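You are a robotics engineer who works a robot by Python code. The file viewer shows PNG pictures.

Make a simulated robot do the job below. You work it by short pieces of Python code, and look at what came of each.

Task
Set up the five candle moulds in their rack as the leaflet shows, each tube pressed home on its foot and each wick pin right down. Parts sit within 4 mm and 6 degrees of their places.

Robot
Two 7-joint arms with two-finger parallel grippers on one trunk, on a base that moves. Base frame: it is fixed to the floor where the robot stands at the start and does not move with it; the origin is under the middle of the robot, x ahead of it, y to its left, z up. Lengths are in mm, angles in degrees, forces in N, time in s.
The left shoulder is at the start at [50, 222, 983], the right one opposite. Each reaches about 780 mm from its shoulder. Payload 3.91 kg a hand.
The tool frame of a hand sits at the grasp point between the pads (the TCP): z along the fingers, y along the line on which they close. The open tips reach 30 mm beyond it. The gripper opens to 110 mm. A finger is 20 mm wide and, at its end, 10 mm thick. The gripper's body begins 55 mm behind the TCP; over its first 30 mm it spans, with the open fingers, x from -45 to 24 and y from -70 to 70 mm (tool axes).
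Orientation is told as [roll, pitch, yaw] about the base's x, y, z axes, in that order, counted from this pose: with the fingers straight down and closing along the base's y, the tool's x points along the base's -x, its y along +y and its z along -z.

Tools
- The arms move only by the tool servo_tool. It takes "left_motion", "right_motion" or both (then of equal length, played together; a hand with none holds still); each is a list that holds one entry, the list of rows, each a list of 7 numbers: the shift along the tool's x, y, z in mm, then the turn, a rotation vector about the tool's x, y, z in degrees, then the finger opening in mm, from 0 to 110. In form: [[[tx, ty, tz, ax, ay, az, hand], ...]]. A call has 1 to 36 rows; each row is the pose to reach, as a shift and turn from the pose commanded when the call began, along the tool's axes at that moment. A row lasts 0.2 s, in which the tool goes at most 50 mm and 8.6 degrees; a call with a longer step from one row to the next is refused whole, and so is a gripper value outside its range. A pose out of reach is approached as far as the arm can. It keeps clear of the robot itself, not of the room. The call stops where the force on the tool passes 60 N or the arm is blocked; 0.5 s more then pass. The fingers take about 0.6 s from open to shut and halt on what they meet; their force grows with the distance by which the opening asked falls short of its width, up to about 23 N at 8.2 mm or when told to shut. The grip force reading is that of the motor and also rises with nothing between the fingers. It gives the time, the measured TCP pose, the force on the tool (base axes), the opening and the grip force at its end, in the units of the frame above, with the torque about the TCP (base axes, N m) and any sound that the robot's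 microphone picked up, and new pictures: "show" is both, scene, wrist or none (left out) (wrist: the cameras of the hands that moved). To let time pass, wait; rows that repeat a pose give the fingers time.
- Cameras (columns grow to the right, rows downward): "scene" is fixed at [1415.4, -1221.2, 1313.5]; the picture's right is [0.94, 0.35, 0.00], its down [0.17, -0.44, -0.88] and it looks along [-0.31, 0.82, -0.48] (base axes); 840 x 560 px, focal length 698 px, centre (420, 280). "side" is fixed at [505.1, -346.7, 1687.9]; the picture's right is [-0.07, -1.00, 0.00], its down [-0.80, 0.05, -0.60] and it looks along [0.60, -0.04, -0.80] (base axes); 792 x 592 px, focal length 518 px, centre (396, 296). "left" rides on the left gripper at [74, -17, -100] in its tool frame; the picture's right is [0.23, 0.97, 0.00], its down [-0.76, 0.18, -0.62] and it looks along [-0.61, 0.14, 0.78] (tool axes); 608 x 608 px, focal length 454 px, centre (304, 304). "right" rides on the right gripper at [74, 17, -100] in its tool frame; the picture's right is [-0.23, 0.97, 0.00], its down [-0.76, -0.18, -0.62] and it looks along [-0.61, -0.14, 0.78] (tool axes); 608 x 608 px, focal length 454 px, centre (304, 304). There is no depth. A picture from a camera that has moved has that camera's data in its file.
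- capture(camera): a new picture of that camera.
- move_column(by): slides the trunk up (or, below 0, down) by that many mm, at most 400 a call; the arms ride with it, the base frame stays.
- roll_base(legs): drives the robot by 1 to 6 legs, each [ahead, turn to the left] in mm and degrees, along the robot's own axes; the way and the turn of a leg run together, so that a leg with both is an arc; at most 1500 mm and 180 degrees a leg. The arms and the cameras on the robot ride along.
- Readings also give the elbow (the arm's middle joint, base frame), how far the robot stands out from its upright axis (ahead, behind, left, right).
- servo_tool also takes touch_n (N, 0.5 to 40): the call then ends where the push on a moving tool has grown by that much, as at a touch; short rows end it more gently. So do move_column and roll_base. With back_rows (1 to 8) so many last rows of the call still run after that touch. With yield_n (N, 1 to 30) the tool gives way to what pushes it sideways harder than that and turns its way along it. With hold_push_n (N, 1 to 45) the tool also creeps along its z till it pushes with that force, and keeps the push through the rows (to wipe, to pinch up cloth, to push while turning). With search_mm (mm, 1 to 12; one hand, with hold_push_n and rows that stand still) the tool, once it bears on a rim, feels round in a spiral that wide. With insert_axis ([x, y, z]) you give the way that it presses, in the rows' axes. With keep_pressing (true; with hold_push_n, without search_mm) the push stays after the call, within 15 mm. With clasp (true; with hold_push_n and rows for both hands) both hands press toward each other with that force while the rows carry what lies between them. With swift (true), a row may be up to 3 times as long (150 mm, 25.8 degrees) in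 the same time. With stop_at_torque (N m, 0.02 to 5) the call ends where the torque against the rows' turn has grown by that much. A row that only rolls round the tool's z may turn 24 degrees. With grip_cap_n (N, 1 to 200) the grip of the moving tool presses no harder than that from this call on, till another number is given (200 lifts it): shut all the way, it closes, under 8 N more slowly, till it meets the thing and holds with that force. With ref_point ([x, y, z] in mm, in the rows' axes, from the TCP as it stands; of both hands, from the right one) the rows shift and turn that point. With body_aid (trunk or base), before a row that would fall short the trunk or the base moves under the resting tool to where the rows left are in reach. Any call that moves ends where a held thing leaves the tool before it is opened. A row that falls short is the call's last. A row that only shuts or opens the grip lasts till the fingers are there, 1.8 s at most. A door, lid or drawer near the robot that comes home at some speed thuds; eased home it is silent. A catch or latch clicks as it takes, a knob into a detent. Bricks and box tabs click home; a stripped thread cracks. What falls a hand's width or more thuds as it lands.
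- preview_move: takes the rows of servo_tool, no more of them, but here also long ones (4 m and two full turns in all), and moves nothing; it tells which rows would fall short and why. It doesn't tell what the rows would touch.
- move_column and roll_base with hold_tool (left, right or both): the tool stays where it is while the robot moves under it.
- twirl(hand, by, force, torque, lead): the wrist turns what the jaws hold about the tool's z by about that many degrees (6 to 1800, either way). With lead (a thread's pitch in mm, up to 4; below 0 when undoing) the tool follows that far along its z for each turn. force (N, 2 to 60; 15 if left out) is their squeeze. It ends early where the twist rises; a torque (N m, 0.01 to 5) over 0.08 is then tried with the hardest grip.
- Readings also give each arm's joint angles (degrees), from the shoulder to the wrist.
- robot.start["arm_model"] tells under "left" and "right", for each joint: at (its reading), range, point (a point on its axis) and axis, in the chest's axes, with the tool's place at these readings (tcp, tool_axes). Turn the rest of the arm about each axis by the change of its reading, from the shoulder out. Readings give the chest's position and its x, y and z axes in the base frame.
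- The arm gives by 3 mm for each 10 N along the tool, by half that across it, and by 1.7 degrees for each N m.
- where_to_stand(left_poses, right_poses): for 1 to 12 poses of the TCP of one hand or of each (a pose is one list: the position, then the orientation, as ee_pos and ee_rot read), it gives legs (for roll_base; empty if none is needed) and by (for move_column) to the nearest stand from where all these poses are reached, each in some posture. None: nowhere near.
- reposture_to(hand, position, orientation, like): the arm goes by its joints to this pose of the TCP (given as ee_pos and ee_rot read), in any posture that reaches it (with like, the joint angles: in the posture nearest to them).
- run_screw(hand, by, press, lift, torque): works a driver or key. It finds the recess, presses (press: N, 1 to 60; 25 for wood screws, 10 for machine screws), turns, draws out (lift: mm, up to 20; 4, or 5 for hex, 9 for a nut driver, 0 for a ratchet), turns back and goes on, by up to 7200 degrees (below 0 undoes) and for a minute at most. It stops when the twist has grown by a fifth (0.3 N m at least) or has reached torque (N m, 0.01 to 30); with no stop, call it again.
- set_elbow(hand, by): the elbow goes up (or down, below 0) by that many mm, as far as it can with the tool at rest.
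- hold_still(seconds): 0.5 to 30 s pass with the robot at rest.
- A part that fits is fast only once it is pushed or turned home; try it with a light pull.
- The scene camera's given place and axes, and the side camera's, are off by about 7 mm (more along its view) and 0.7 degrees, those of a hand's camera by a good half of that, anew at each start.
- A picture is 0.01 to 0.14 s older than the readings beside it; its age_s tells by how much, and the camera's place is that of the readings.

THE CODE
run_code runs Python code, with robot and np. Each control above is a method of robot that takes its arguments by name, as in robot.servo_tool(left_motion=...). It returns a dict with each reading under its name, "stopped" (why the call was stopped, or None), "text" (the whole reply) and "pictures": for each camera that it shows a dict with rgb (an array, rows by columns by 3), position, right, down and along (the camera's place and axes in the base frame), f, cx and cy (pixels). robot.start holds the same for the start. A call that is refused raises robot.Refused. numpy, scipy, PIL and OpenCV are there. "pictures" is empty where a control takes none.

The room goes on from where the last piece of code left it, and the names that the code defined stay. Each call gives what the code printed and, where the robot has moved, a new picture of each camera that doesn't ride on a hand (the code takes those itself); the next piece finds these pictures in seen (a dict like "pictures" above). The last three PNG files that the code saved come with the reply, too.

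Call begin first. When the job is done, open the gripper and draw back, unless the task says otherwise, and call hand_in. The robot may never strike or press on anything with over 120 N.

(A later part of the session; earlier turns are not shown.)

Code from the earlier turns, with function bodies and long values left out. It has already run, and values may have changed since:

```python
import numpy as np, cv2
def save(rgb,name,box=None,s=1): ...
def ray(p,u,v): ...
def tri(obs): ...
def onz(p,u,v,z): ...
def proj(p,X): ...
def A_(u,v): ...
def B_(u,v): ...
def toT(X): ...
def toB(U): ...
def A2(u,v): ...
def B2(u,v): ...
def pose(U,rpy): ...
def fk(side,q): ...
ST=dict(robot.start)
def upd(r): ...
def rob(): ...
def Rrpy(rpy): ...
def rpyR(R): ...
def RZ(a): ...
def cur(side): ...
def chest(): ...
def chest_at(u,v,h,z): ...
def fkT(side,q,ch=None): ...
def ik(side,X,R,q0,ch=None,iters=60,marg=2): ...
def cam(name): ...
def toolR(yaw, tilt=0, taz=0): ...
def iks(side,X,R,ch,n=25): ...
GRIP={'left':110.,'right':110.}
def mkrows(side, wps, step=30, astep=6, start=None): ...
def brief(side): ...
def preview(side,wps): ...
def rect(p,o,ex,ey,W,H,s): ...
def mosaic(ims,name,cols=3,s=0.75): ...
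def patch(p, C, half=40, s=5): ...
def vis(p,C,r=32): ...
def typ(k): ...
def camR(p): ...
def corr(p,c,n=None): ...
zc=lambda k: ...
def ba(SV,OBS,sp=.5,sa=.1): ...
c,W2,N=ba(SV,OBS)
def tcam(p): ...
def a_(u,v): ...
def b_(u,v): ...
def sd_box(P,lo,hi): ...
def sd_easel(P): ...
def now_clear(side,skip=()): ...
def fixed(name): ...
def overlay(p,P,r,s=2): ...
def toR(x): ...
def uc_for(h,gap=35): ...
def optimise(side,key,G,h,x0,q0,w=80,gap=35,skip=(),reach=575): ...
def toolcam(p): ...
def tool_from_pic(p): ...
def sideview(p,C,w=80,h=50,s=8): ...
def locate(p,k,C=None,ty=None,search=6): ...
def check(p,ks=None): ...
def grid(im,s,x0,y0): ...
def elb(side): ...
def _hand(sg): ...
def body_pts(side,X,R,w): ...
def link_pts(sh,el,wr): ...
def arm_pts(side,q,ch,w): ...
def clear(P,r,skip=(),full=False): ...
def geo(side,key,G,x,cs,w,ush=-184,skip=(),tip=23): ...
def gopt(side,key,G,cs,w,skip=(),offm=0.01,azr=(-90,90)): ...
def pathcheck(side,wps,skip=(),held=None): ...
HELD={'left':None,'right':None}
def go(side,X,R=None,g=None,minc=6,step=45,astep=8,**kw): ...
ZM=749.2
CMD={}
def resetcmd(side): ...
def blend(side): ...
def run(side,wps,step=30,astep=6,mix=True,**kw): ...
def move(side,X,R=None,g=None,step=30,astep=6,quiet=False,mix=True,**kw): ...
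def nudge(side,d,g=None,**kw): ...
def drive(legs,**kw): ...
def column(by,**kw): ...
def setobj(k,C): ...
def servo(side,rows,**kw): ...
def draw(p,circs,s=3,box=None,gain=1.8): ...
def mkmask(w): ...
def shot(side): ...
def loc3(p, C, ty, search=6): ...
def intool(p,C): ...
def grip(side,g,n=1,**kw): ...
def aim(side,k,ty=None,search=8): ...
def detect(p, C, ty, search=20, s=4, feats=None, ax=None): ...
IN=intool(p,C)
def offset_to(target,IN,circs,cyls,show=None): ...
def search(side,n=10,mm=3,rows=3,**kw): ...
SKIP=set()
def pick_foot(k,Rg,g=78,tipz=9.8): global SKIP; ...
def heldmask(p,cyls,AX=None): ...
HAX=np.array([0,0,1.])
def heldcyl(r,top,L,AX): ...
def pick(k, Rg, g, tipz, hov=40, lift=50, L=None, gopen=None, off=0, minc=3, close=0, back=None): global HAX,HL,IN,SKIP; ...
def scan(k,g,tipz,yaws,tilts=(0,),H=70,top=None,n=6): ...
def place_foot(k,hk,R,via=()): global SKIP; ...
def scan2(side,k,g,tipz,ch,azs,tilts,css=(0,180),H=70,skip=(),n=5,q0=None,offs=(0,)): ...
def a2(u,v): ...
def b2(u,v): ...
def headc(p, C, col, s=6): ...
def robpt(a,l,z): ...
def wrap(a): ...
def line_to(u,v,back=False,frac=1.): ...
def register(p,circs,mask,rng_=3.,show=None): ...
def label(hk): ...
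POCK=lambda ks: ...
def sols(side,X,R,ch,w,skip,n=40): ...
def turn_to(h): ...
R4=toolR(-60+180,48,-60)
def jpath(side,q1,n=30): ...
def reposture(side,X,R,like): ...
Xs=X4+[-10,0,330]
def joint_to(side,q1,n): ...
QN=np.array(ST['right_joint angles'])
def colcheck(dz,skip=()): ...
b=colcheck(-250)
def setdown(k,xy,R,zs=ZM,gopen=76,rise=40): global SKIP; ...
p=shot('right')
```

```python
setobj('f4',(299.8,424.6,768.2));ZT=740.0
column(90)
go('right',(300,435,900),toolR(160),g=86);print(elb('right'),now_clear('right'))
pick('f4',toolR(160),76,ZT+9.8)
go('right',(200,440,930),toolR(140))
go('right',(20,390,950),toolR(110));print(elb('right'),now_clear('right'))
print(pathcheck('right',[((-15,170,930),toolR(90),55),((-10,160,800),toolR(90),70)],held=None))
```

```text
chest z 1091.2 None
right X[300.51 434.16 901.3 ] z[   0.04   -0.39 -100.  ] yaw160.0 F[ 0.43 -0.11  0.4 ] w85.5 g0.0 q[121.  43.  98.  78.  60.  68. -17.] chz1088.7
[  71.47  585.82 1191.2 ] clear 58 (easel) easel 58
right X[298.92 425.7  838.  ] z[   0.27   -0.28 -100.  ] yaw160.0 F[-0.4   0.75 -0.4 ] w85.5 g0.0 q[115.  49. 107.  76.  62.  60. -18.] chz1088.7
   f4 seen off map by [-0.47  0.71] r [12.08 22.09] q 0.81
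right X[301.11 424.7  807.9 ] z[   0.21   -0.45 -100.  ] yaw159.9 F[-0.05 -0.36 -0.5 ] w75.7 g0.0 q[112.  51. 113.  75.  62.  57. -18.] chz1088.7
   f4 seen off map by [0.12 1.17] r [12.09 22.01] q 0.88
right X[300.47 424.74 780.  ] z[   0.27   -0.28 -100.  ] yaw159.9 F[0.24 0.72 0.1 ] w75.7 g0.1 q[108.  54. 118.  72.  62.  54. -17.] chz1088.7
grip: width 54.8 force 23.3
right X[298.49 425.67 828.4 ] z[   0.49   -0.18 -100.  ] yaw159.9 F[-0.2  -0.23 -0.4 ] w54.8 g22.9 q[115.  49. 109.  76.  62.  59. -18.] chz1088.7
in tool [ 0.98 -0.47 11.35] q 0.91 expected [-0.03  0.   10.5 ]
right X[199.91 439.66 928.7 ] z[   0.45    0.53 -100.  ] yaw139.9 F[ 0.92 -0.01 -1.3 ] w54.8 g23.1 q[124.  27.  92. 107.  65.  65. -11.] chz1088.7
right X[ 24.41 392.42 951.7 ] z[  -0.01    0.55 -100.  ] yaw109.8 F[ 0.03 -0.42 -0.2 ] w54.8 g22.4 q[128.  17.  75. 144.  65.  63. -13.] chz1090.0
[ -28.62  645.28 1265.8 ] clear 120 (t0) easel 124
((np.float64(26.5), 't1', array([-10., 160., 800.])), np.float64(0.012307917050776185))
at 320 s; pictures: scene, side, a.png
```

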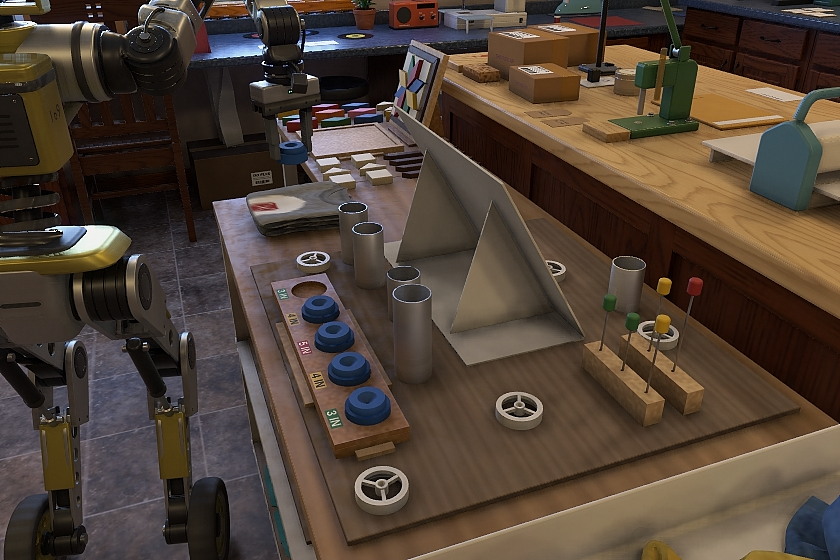

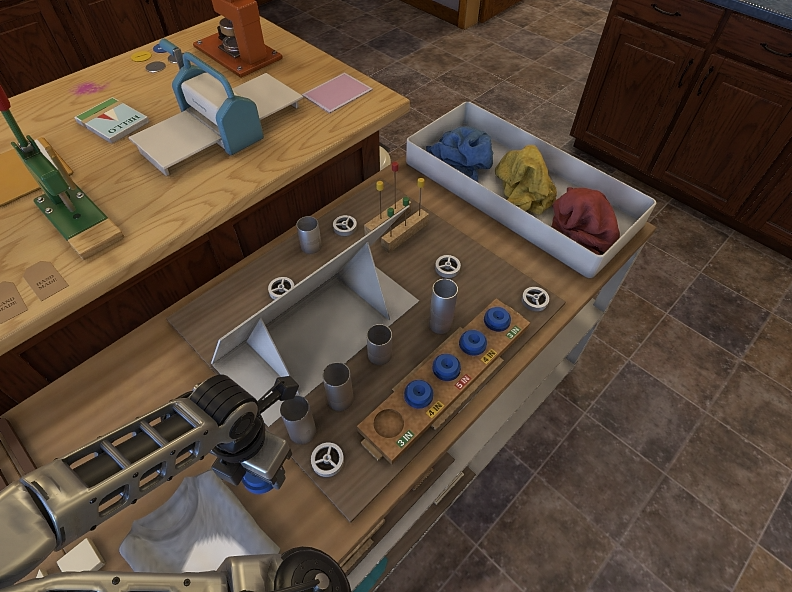

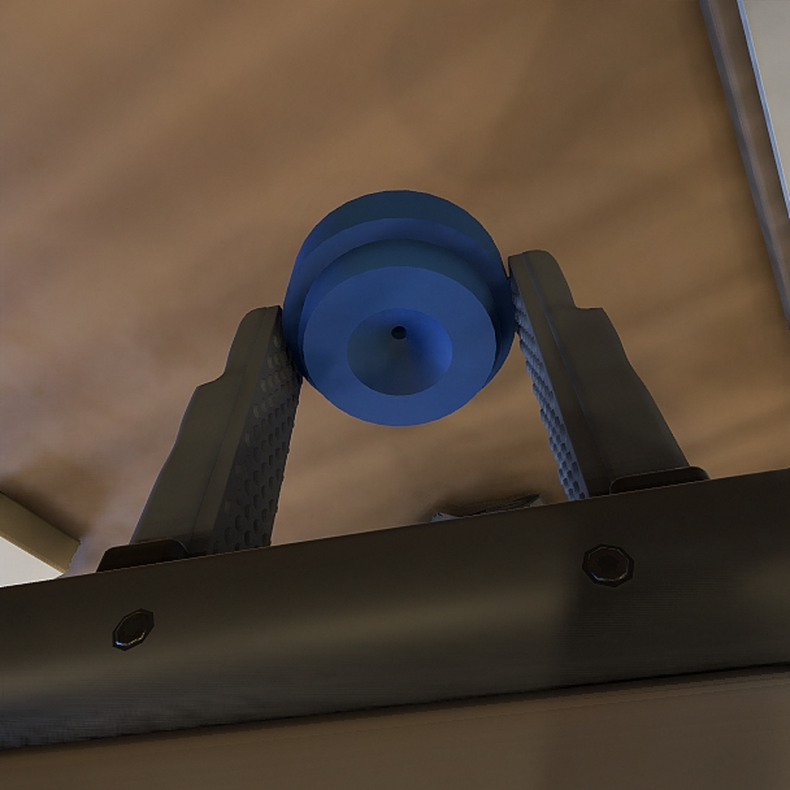

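```python
place_foot('f4','h0',toolR(90),via=[((0,250,940),toolR(95))])
go('right',(-10,130,960),toolR(90),g=90);p=shot('right');check(p);save(p['rgb'],'a.png',s=1.3)
print(elb('right'),now_clear('right'))
```

```text
right X[ -1.89 249.63 941.1 ] z[   0.02   -0.17 -100.  ] yaw95.0 F[-1.05 -0.28 -1.  ] w54.8 g22.8 q[144.  48.  51. 131.  68.  64. -25.] chz1090.0
right X[-12.52 159.55 869.7 ] z[   0.52    0.35 -100.  ] yaw90.1 F[ 0.5  -1.24 -0.5 ] w54.8 g23.1 q[152.  77.  43. 115.  86.  73. -30.] chz1089.8
right X[-11.54 158.69 828.6 ] z[   0.35    0.18 -100.  ] yaw90.1 F[-0.32 -0.52 -0.7 ] w54.8 g23.3 q[150.  81.  51. 114.  91.  68. -31.] chz1091.6
  to target: camera [  0.7    1.44 -17.68] n 70 readings [  0.47   2.36 -17.75]
  to target: camera [-0.03 -1.43 -7.23] n 77 readings [-0.86 -1.18 -7.88]
  to target: camera [-1.15  0.99 -5.57] n 33 readings [-1.18  1.06 -5.49]
right X[-11.14 161.26 801.2 ] z[   0.7    -0.17 -100.  ] yaw90.0 F[ 2.84 -1.17  3.1 ] w54.8 g23.4 q[151.  83.  53. 113.  94.  65. -32.] chz1091.6
  to target: camera [ 0.78 -0.41  8.35] n 27 readings [ 0.17 -0.04  9.13]
grip: width 70.0 force 0.1
right X[-11.95 161.71 845.7 ] z[   0.17   -0.17 -100.  ] yaw90.1 F[ 0.04  0.5  -0.7 ] w70.0 g0.1 q[148.  79.  50. 116.  89.  70. -31.] chz1091.5
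right X[ -8.3  130.76 960.8 ] z[   0.18   -0.17 -100.  ] yaw90.2 F[-0.1   0.49 -0.2 ] w90.0 g0.0 q[140.  85.  32. 108.  84.  97. -29.] chz1091.6
    h0 off [0.88 4.83] r [28.36] 0.64
    sp0 off [1.67 0.14] r [22.26 29.41] 0.93
    f4 off [0.49 0.46] r [11.99 21.99] 0.8
[ 106.18  392.32 1115.3 ] clear 78 (easel) easel 78
at 331 s; pictures: scene, side, b.png, a.png
```

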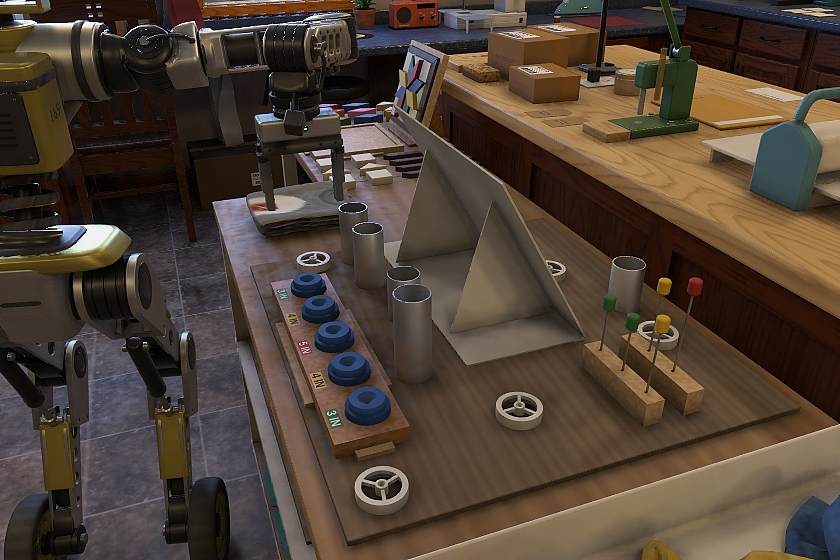

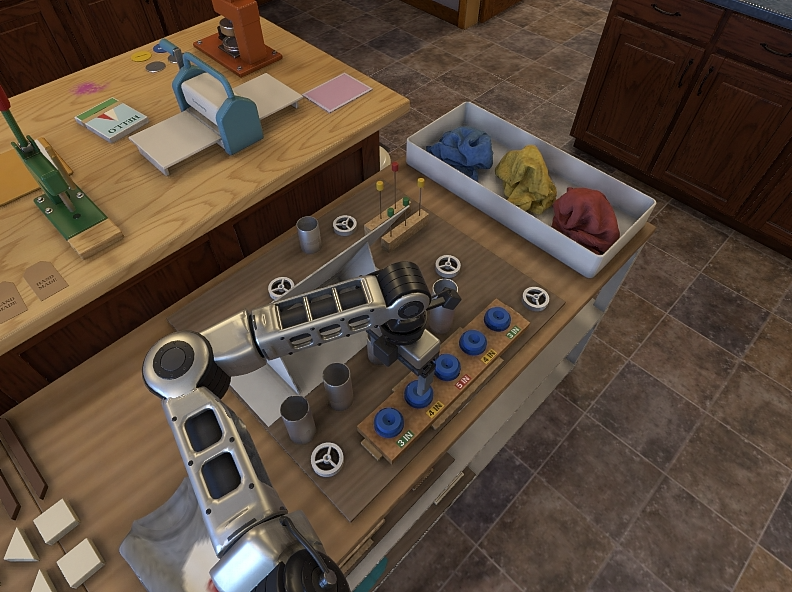

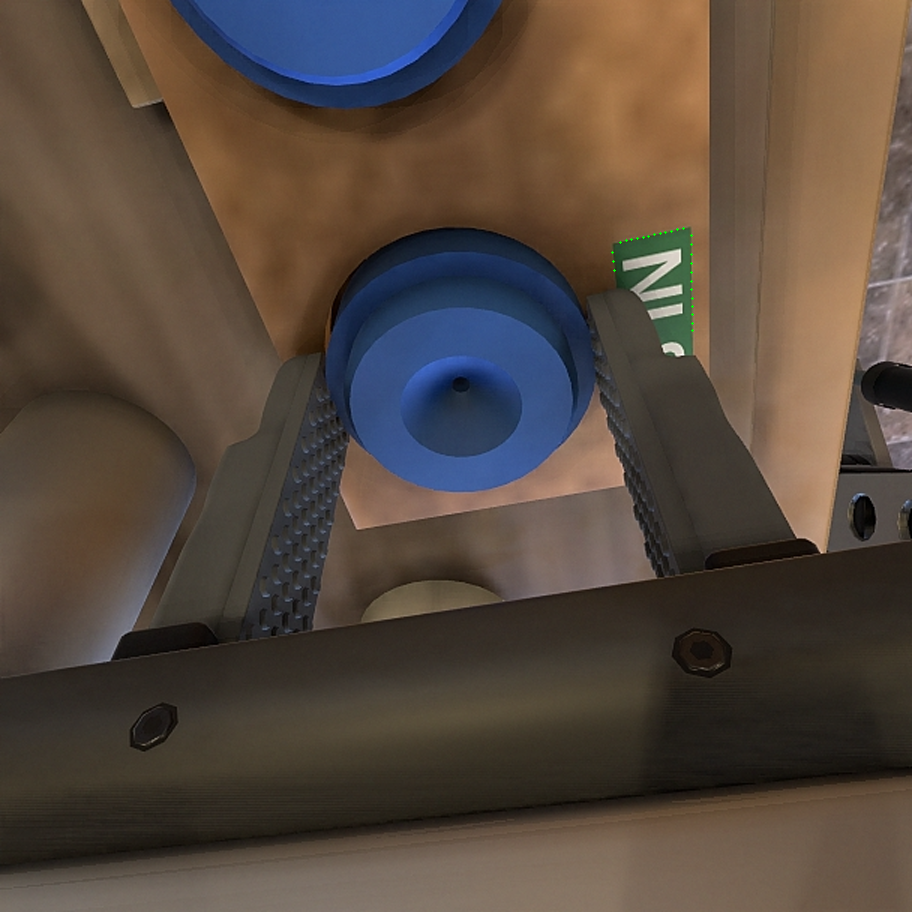

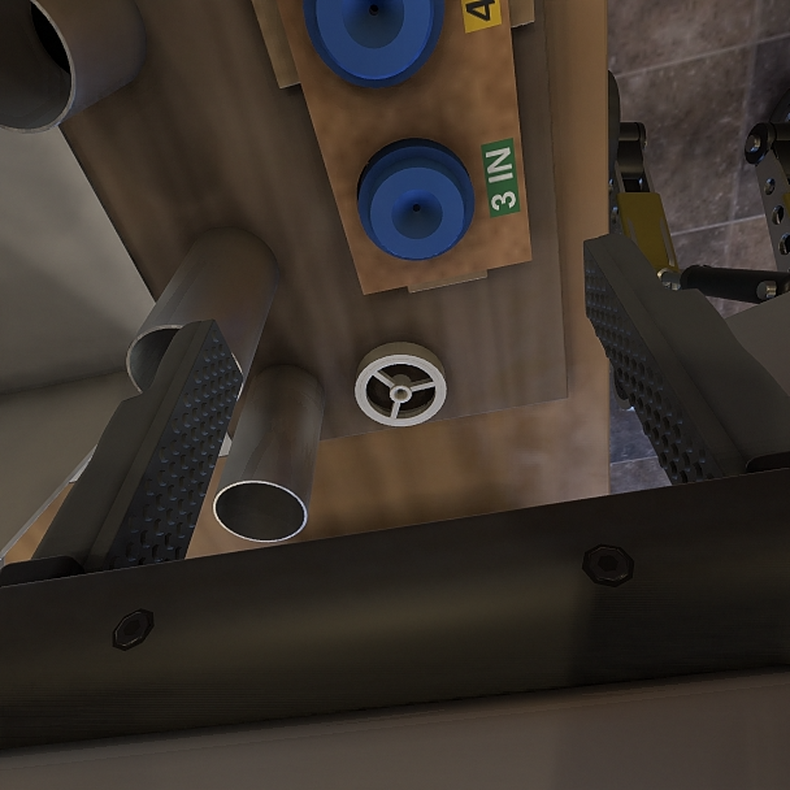

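```python
go('right',(0,200,1000),toolR(90));column(115)
go('right',(250,330,1130),toolR(120,25,-60))
go('right',Xs,R4,step=30);print(elb('right'),now_clear('right'))
print(QN,jpath('right',QN))
joint_to('right',QN,5)
```

```text
right X[ -1.55 201.47 998.5 ] z[  -0.17   -0.17 -100.  ] yaw90.0 F[0.21 0.08 0.5 ] w90.0 g0.1 q[133.  65.  39. 119.  70.  90. -25.] chz1091.5
chest z 1205.7 None
right X[ 249.18  331.17 1131.  ] z[ 21.12 -36.97 -90.48] yaw120.2 F[0.56 0.04 0.7 ] w90.0 g0.1 q[107.  34.  74. 100.  74.  68.   1.] chz1205.7
right X[ 445.26  249.49 1109.9 ] z[ 36.8  -64.16 -67.3 ] yaw119.7 F[-0.14 -0.01  0.1 ] w90.0 g0.0 q[90. 67. 80. 40. 70. 56. 38.] chz1205.7
[ 114.65  492.96 1210.6 ] clear 135 (benchstuff) easel 194
[  52.4  109.   -74.5   41.9 -114.2   72.4   80.3] ((122, 'benchstuff', np.float64(0.896551724137931)), array([ 308.23,  156.87, 1099.47]), array([ 460.39,  626.88, 1570.39]))
((122, 'benchstuff', np.float64(0.896551724137931)), array([ 308.23,  156.87, 1099.47]), array([ 460.39,  626.88, 1570.39]))
None right X[ 350.07  166.77 1394.4 ] z[ -4.34 -94.09  33.59] yaw-144.5 F[ 0.32  0.52 -0.4 ] w90.0 g0.0 q[79. 75. 52. 41. 34. 59. 46.] chz1210.7 [ 118.54  457.15 1211.5 ] clear 180 (easel) easel 180
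None right X[ 310.59  388.74 1575.1 ] z[-20.7    2.05  97.81] yaw-133.9 F[-0.68 -0.47 -0.1 ] w90.0 g0.1 q[60. 85. 28. 41.  3. 63. 52.] chz1217.4 [ 113.91  415.76 1225.1 ] clear 174 (easel) easel 174
None right X[ 372.65  614.13 1442.1 ] z[ 9.06 94.67 30.91] yaw-173.7 F[-0.41 -0.17  0.6 ] w90.0 g0.0 q[ 57.  94.  -8.  41. -34.  64.  62.] chz1214.7 [ 104.19  391.27 1239.7 ] clear 182 (easel) easel 182
None right X[ 451.32  535.97 1177.9 ] z[ 42.42  51.47 -74.5 ] yaw129.5 F[0.16 0.79 0.5 ] w90.0 g0.0 q[ 58. 101. -44.  42. -75.  68.  72.] chz1215.8 [ 101.99  365.49 1249.8 ] clear 161 (benchstuff) easel 187
None right X[ 445.    250.25 1125.5 ] z[ 36.99 -64.32 -67.04] yaw119.9 F[-0.5   0.04  0.  ] w90.0 g0.0 q[  46.  109.  -73.   41. -109.   71.   80.] chz1212.7 [  87.92  343.49 1272.8 ] clear 136 (benchstuff) easel 204
at 347 s; pictures: scene, side
```

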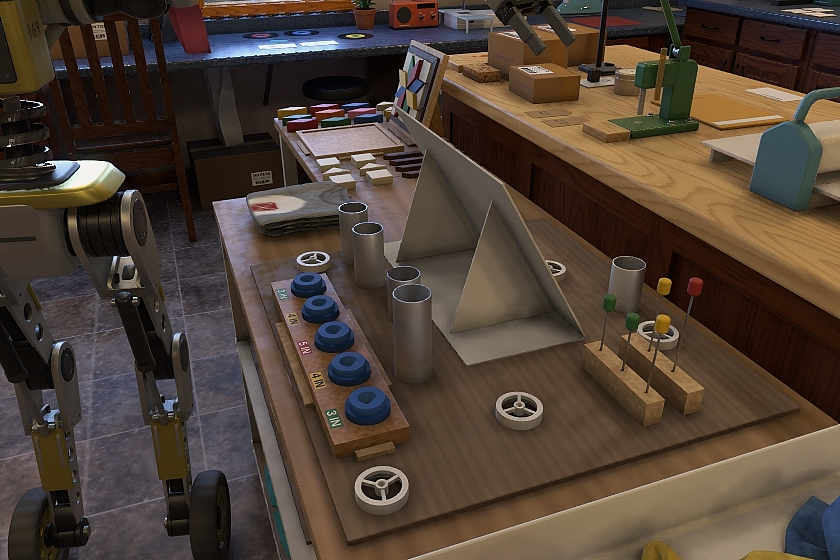

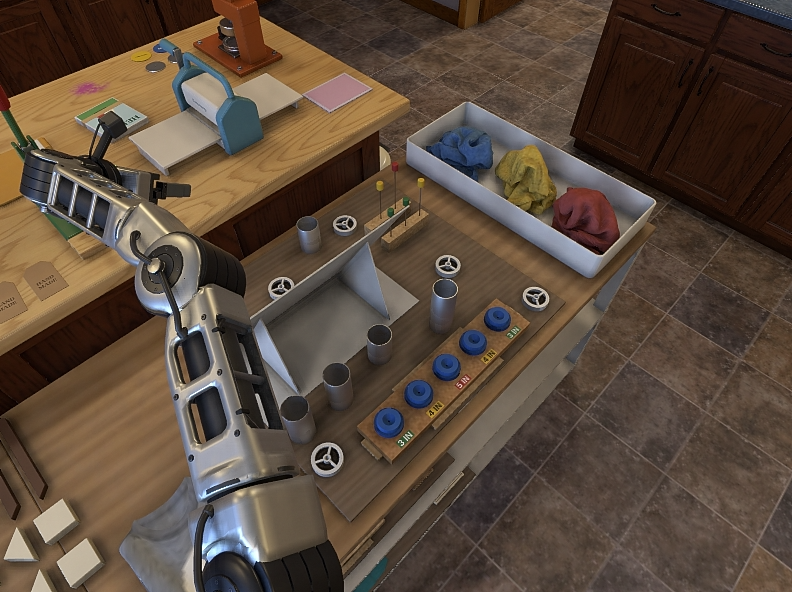

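```python
go('right',(330,400,1160),toolR(-180,10,0),g=80)
turn_to(88.5);print(now_clear('right'))
drive([(-410,0)]);print(brief('right'),now_clear('right'))
```

```text
right X[ 329.29  399.06 1160.2 ] z[ 17.36   0.35 -98.48] yaw180.0 F[ 0.13  0.15 -0.7 ] w80.0 g0.1 q[ 61. 125. -61.  72. -81.  90.  29.] chz1214.0
robot [-409.98  464.63   88.1 ] centre to edge 297 None
clear 243 (easel) easel 243
robot [-425.13   45.52   87.5 ] centre to edge 312 None
right X[ 312.92  119.8  1160.8 ] z[ 17.14   3.74 -98.45] yaw-169.4 F[-0.21 -0.08 -1.4 ] w80.0 g0.0 q[ 61. 124. -61.  72. -81.  90.  29.] chz1213.5 clear 153 (easel) easel 153
at 353 s; pictures: scene, side
```

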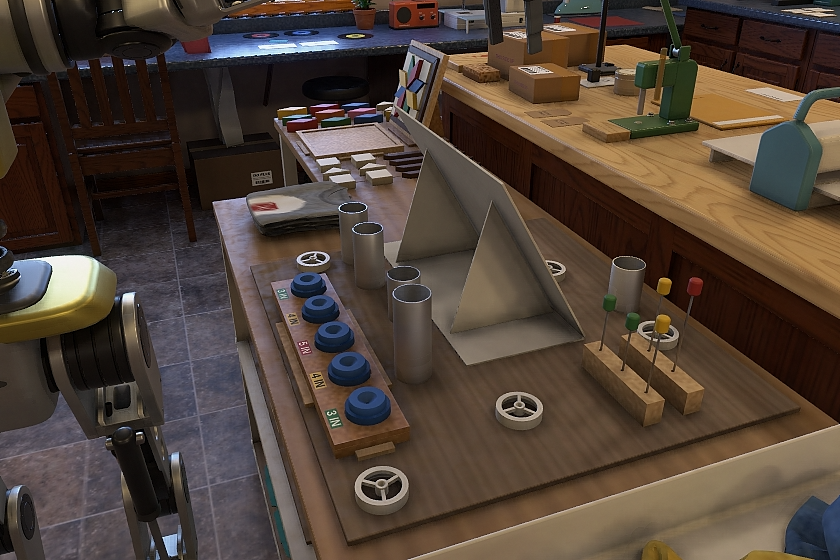

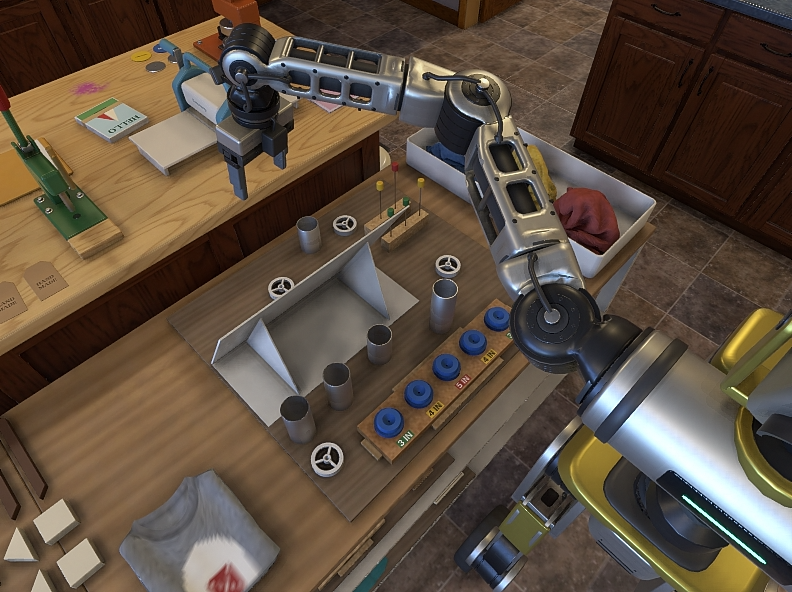

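```python
turn_to(62);b=rob();drive([((-409-b[0])/np.cos(np.radians(b[2])),0)]);turn_to(83)
go('right',(330,100,1130),toolR(-180,0,0),g=90);m1=shot('right')
go('right',(150,100,1130),toolR(-90,0,0),g=90);m2=shot('right')
go('right',(110,100,1130),toolR(-20,0,0),g=90);m3=shot('right')
ims=[]
for p in(m1,m3):
    im=cv2.resize(np.asarray(p['rgb']),None,fx=2,fy=2,interpolation=cv2.INTER_CUBIC)
    for v in np.arange(-100,324,6):
        q=proj(p,(192,v,1016))*2;cv2.circle(im,(int(q[0]),int(q[1])),1,(255,0,0),-1)
    ims.append(im[300:950])
save(ims[0],'a.png');save(ims[1],'b.png');print(m1['position'],m3['position'])
```

```text
robot [-424.55   41.94   61.7 ] centre to edge 312 None
robot [-407.65   78.5    62.1 ] centre to edge 295 None
robot [-410.05   72.61   82.6 ] centre to edge 297 None
right X[ 330.62   98.59 1130.4 ] z[  -0.52    0.   -100.  ] yaw179.9 F[ 0.02 -0.28 -0.3 ] w89.6 g0.0 q[ 57. 117. -61.  61. -77.  96.  32.] chz1212.4
right X[ 148.73  100.05 1129.2 ] z[   0.7    0.  -100. ] yaw-89.7 F[-0.44  0.26 -0.8 ] w89.6 g0.1 q[ 75. 141. -66. 116. -74.  97. -30.] chz1211.4
right X[ 109.81   99.3  1129.7 ] z[   0.55   -0.01 -100.  ] yaw-19.8 F[-0.36  0.05 -0.5 ] w89.6 g0.1 q[ 84. 142. -66. 124. -74. 104. -92.] chz1211.9
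[ 407.71   82.95 1230.72] [  43.7   141.05 1230.22]
at 363 s; pictures: scene, side, a.png, b.png
```

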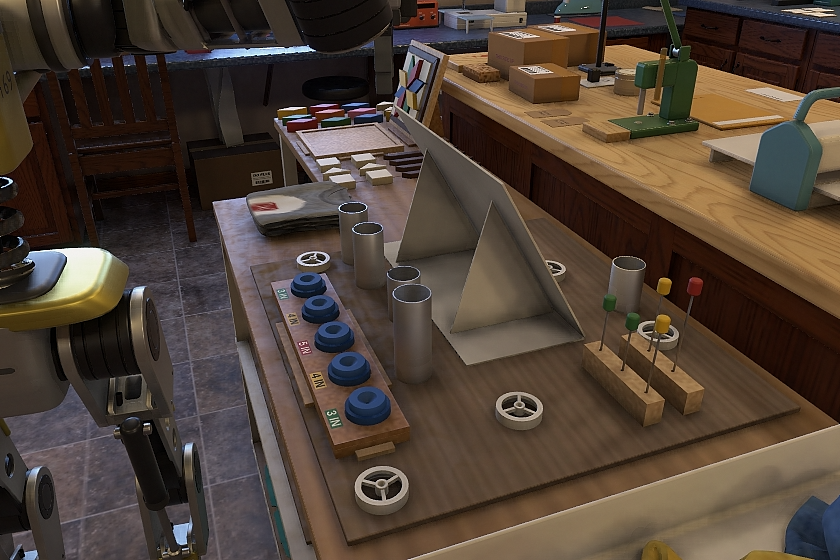

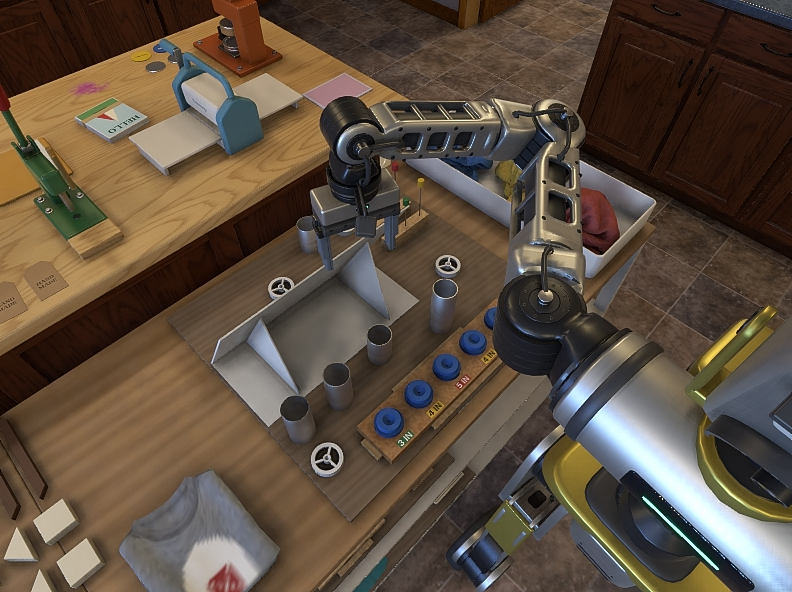

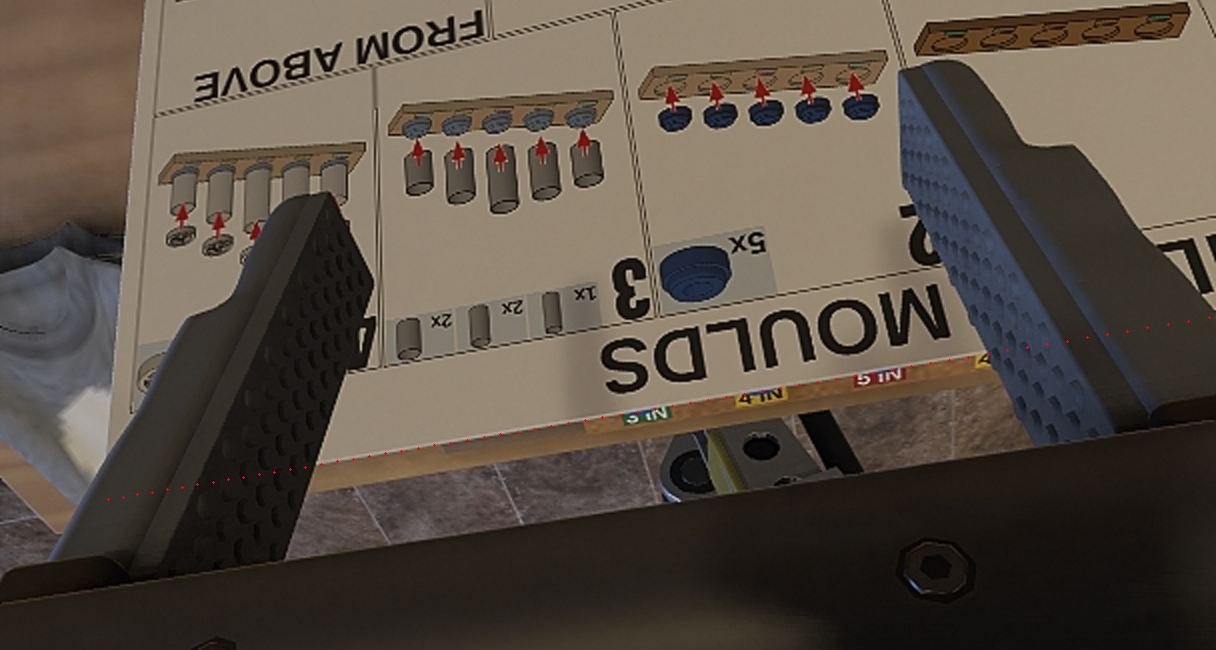

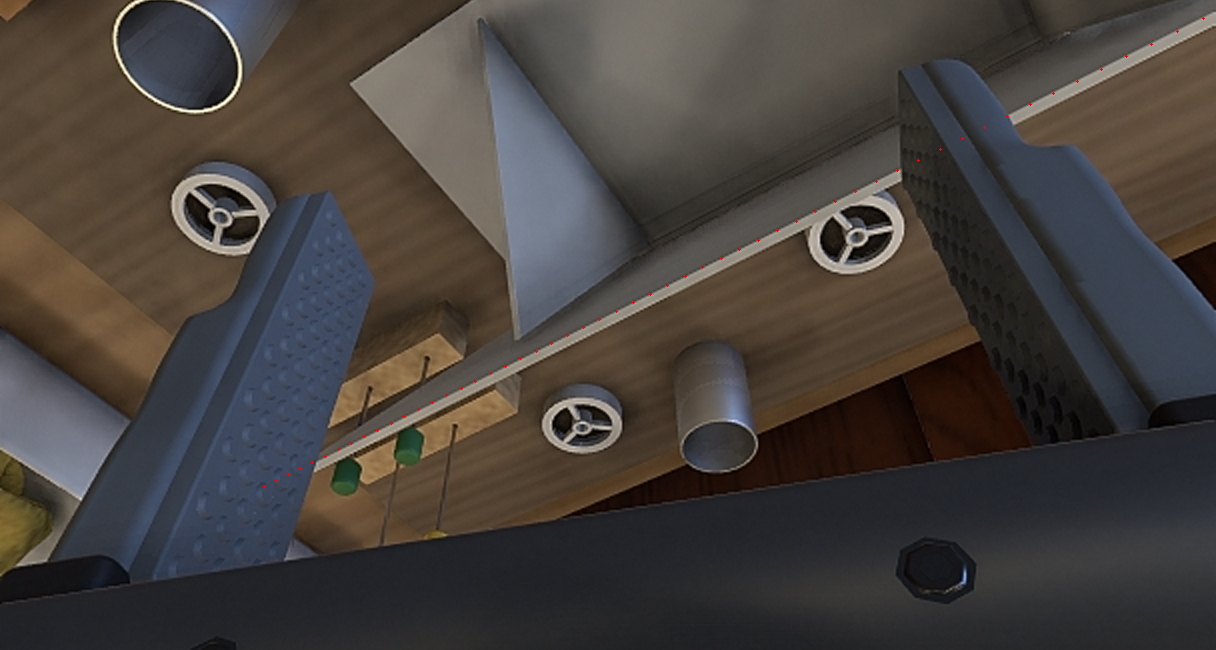

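```python
c0,Rc0=chest();print(c0,rob())
def sp4pose(tl,dx=-3,tipz=ZM+6):
    R=toolR(180,tl,0);return np.r_[W2['sp4'][:2]+[dx,0],tipz+4]-26*R[:,2],R
res=[]
for z in range(1090,1200,15):
    for tl in (8,11,14,17):
        X,R=sp4pose(tl);ch=(np.r_[c0[:2],z],Rc0)
        for j1 in(0,45):
            q,e=ik('right',X,R,[j1,86,-80-j1,45,0,35,0],ch,marg=4)
            if e>1:continue
            P_,r_=arm_pts('right',q,ch,76);d,k,ee=clear(P_,r_,('sp4',));_,_,pp,_=fkT('right',q,ch)
            a=pp[3][[0,2]];b=pp[5][[0,2]];t=(b-a)/np.linalg.norm(b-a);w=np.array([194.6,1017.5])-a
            res.append((round(ee,1),z,tl,np.round(q),np.round(pp[3]),'axis dist',round(abs(t[0]*w[1]-t[1]*w[0]),1),'along',round(t@w)))
res.sort(key=lambda r:-r[0])
for r_ in res[:8]:print(*r_)
```

```text
[-407.66   74.11 1211.9 ] [-410.05   72.61   82.7 ]
10.3 1180 14 [  51.   86. -127.   41.  -21.   34.   10.] [ 115.   77. 1149.] axis dist 52.7 along 144
9.7 1150 14 [  6.  93. -77.  48. -31.  35.  15.] [ 116.   63. 1147.] axis dist 52.2 along 143
9.6 1165 14 [  8.  90. -78.  45. -31.  35.  15.] [ 115.   65. 1147.] axis dist 52.0 along 143
9.5 1135 14 [  4.  96. -75.  51. -30.  35.  15.] [ 115.   62. 1147.] axis dist 51.9 along 142
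9.5 1195 14 [  45.   83. -128.   38.  -12.   34.    5.] [ 114.   88. 1148.] axis dist 52.0 along 145
9.5 1195 17 [  49.   85. -129.   43.  -19.   27.   10.] [ 115.   81. 1159.] axis dist 51.4 along 154
9.4 1165 14 [  55.   90. -125.   45.  -32.   35.   15.] [ 115.   64. 1147.] axis dist 51.9 along 143
9.2 1180 17 [  53.   89. -127.   47.  -30.   28.   16.] [ 115.   68. 1157.] axis dist 51.1 along 153
at 363 s; pictures: none, as the robot has not moved
```

```python
Xg,R5=sp4pose(14)
go('right',(250,100,1140),toolR(-110),g=80)
column(1232-ST['chest position'][2])
go('right',Xg+[-20,0,300],R5,g=80)
def elbow(by):
    r=upd(robot.set_elbow(hand='right',by=float(by)));print('elbow',elb('right'),r['stopped'],np.round(ST['right_joint angles']),now_clear('right'))
print(elb('right'));elbow(150)
go('right',Xg+[0,0,220],R5,step=20);print(elb('right'),now_clear('right'));elbow(60)
go('right',Xg+[0,0,150],R5,step=20);print(elb('right'),now_clear('right'));elbow(60)
```

```text
right X[ 250.59   99.16 1139.3 ] z[   0.    0. -100.] yaw-109.9 F[ 0.34  0.23 -0.1 ] w80.0 g0.0 q[ 70. 129. -65.  89. -78.  99. -23.] chz1211.9
chest z 1233.9 None
right X[ 365.01   99.34 1085.5 ] z[ 24.36  -0.21 -96.99] yaw179.5 F[-0.55 -0.32  0.6 ] w80.0 g0.0 q[ 69. 119. -78.  71. -87.  75.  38.] chz1234.2
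[  72.61  -53.88 1283.8 ]
elbow [  67.05   84.07 1404.6 ] None [ -5. 129. -77.  71.  -7.  44.   5.] clear 158 (easel) easel 158
right X[ 384.06   99.48 1004.5 ] z[ 24.36  -0.43 -96.99] yaw179.8 F[0.05 0.36 0.6 ] w80.0 g0.0 q[ -9. 116. -74.  63.  -9.  39.   6.] chz1232.5
[  99.58   84.98 1343.7 ] clear 130 (easel) easel 130
elbow [  99.58   84.98 1343.7 ] None [ -9. 116. -74.  63.  -9.  39.   6.] clear 130 (easel) easel 130
right X[383.22  99.28 935.3 ] z[ 24.36  -0.09 -96.99] yaw-179.8 F[ 0.86 -0.09  0.6 ] w80.0 g0.1 q[-13. 107. -68.  58. -13.  34.   7.] chz1232.5
[ 114.1    81.78 1295.7 ] clear 95 (easel) easel 95
elbow [ 107.95   82.67 1297.9 ] None [-13. 107. -68.  59. -13.  34.   7.] clear 95 (easel) easel 95
at 375 s; pictures: scene, side
```

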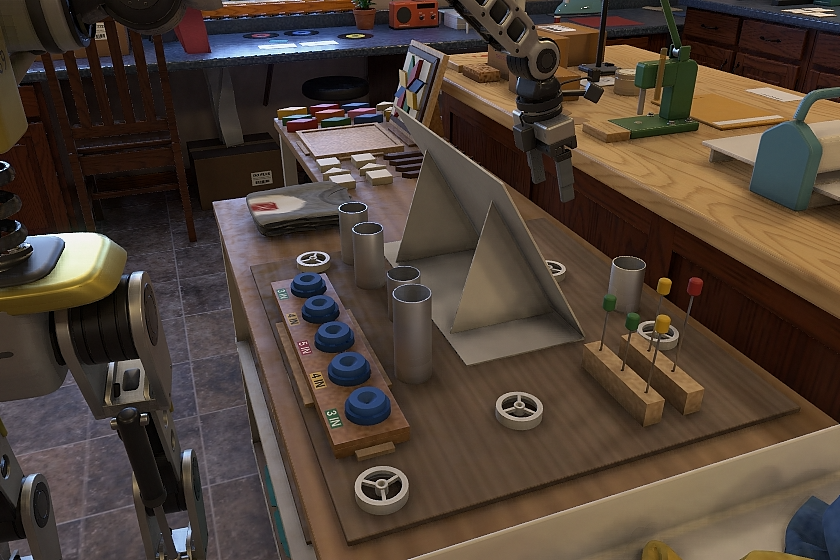

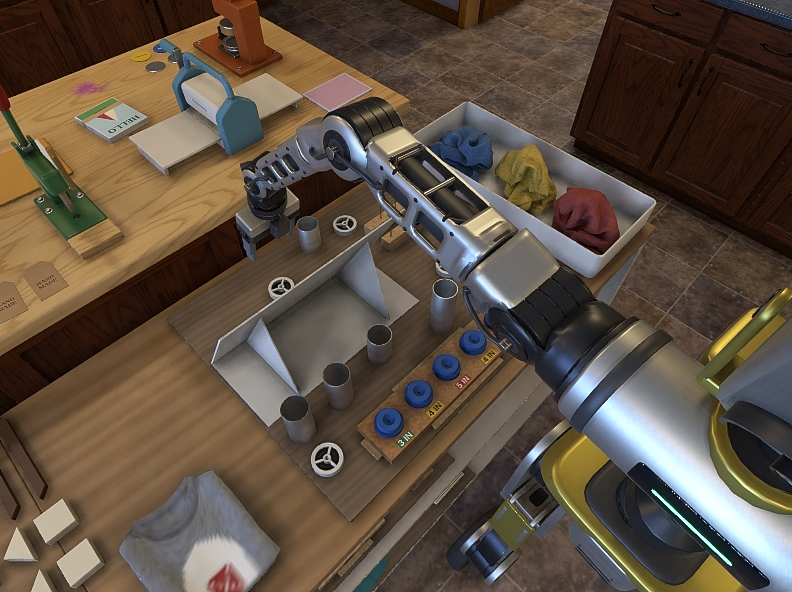

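```python
go('right',Xg+[0,0,100],R5,step=15);print(elb('right'),now_clear('right'))
rel,p=aim('right','sp4');save(p['rgb'],'a.png',s=1.2)
Xw=np.r_[CMD['right'][0][:2]+rel[:2]+[-3,0],0]-26*R5[:,2];print(Xw,CMD['right'][0])
print(colcheck(-100,('sp4',)))
column(-60);print(brief('right'),elb('right'),now_clear('right'))
def gapview(name):
    ps=fixed('scene');_,_,pp,_=fkT('right',ST['right_joint angles']);s=5
    im=np.clip(cv2.resize(np.asarray(ps['rgb']),None,fx=s,fy=s,interpolation=cv2.INTER_CUBIC)*1.7,0,255).astype(np.uint8)
    t=(pp[5]-pp[3]);t/=np.linalg.norm(t);n=np.array([t[2],0,-t[0]]);n/=np.linalg.norm(n)
    for dn,col in((0,(255,0,0)),(30,(255,255,0)),(40,(0,255,0))):
        for a in np.arange(0,290,6):
            q=proj(ps,pp[3]+t*a+n*dn)*s;cv2.circle(im,(int(q[0]),int(q[1])),1,col,-1)
    q=proj(ps,(194,100,1017))*s;cv2.circle(im,(int(q[0]),int(q[1])),3,(0,255,255),-1)
    save(im,name,(1850,0,3050,1150))
gapview('b.png')
```

```text
right X[385.65 101.14 884.7 ] z[ 24.19  -0.13 -97.03] yaw-179.9 F[ 0.29 -0.12 -0.3 ] w80.0 g0.1 q[-17.  98. -60.  52. -20.  33.  11.] chz1232.5
[ 115.16   73.92 1251.6 ] clear 71 (easel) easel 71
   sp4 seen off map by [ 1.22 -0.55] r [22.26 29.31] q 0.93
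[386.52  99.95  25.23] [385.5  100.22 884.48]
(np.float64(12.0), 'easel', np.float64(12.0))
chest z 1174.5 None
right X[385.65 100.07 826.1 ] z[ 24.36  -0.09 -96.99] yaw-179.8 F[-0.67 -0.61  0.3 ] w80.0 g0.1 q[-19.  98. -59.  51. -20.  33.  11.] chz1174.5 [ 115.36   75.2  1190.6 ] clear 34 (sp4) easel 40
at 378 s; pictures: scene, side, a.png, b.png
```

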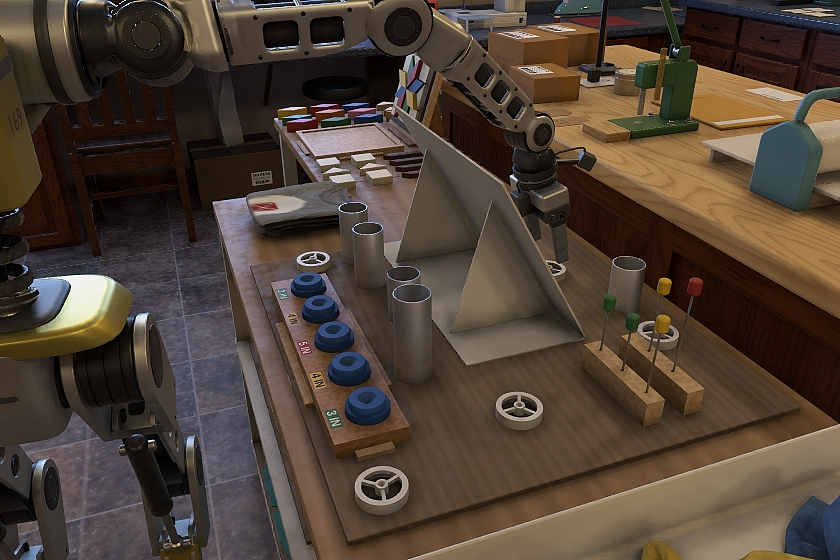

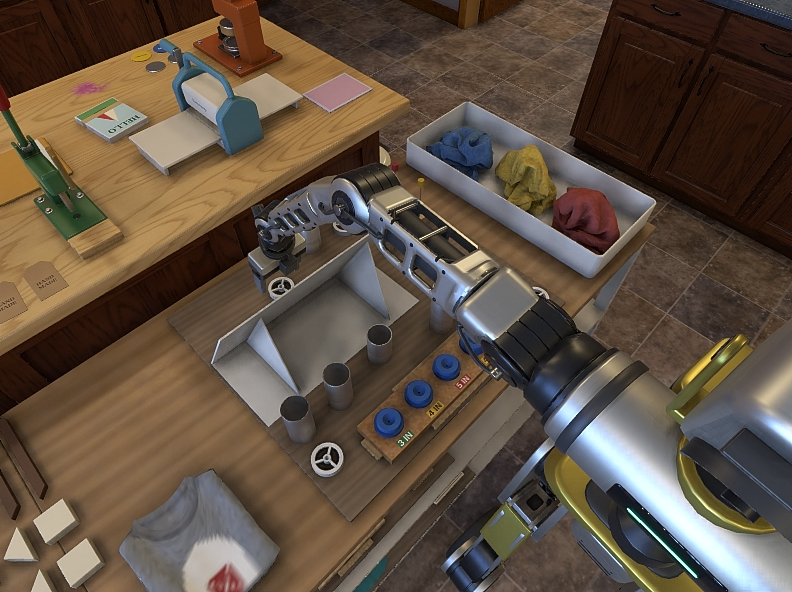

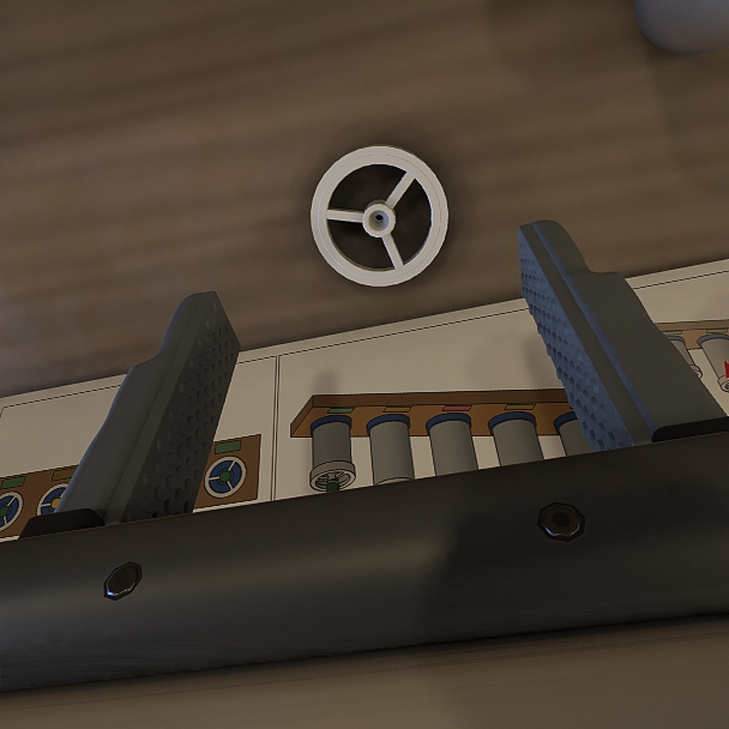

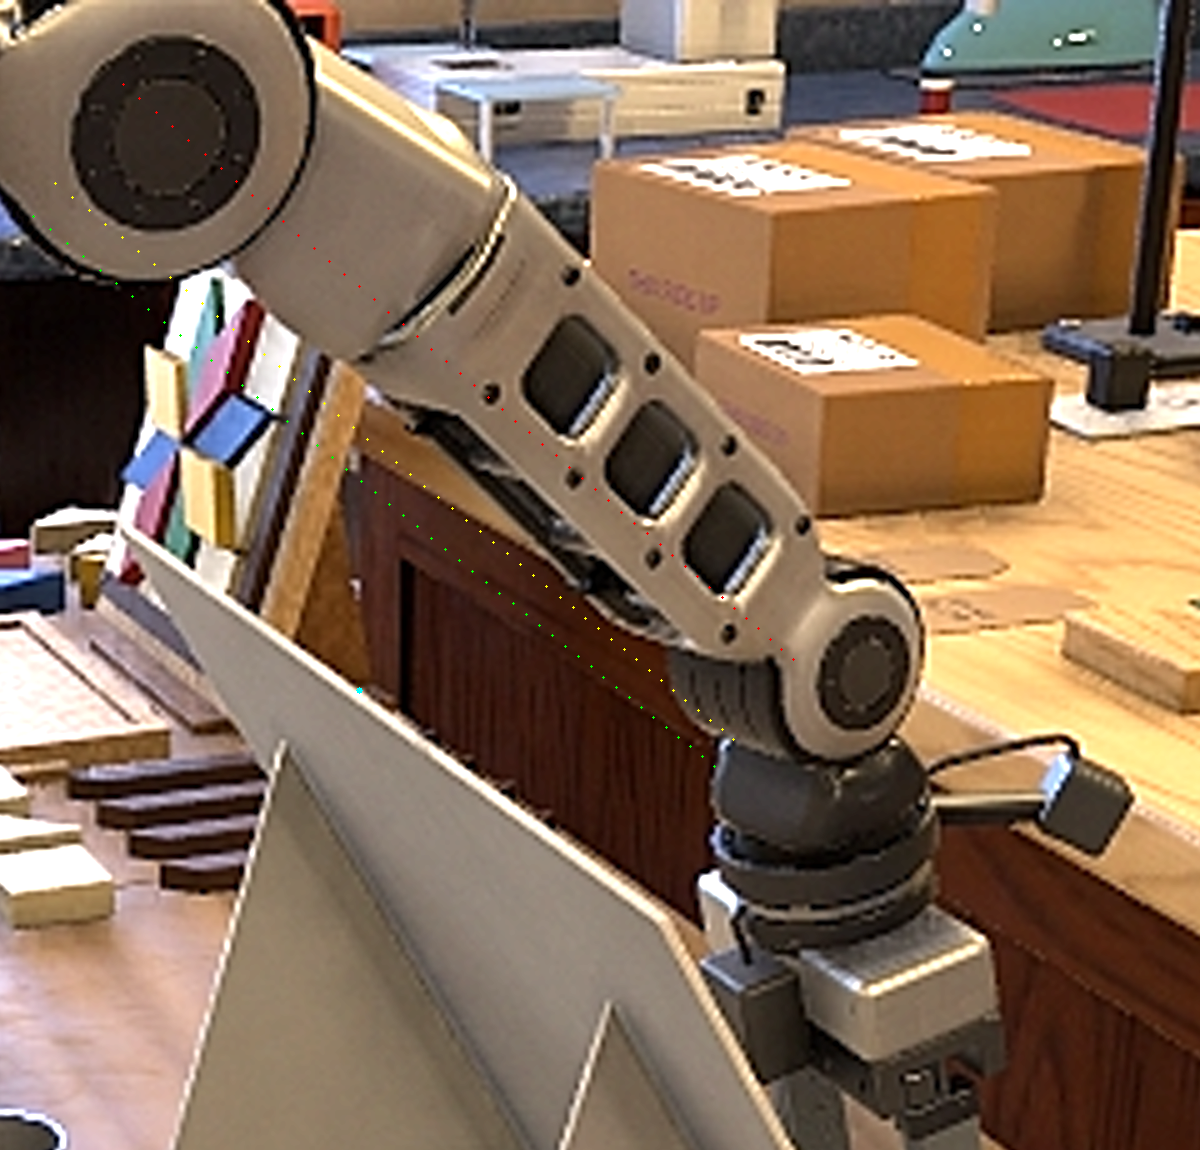

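```python
rel,p=aim('right','sp4');print(rel,-rel[:2]+26*0)
dz=Xg[2]-cur('right')[0][2];print(dz,colcheck(dz,('sp4',)))
column(dz+12);rel,p=aim('right','sp4');print(rel,brief('right'))
column(Xg[2]-cur('right')[0][2],touch_n=5);print(brief('right'),now_clear('right',('sp4',)))
gapview('b.png')
```

```text
sp4 seen off map by [ 0.3  -0.57] r [22.35 29.19] q 0.85
[ 10.04  -0.94 -61.89] [-10.04   0.94]
-41.67231111682406 (np.float64(11.0), 'easel', np.float64(11.0))
chest z 1145.4 None
   sp4 seen off map by [ 1.22 -0.69] r [22.37 29.17] q 0.88
[ 10.17  -0.8  -31.99] right X[386.02  99.74 795.7 ] z[ 24.36  -0.13 -96.99] yaw-179.9 F[ 0.6  -0.53  0.3 ] w80.0 g0.0 q[-19.  97. -59.  51. -20.  33.  11.] chz1145.4
chest z 1136.6 None
right X[385.47 100.63 784.6 ] z[ 24.36  -0.13 -96.99] yaw-179.9 F[-0.11 -0.43 -0.3 ] w80.0 g0.1 q[-19.  97. -59.  51. -21.  33.  11.] chz1136.6 clear 12 (easel) easel 12
at 380 s; pictures: scene, side, b.png
```

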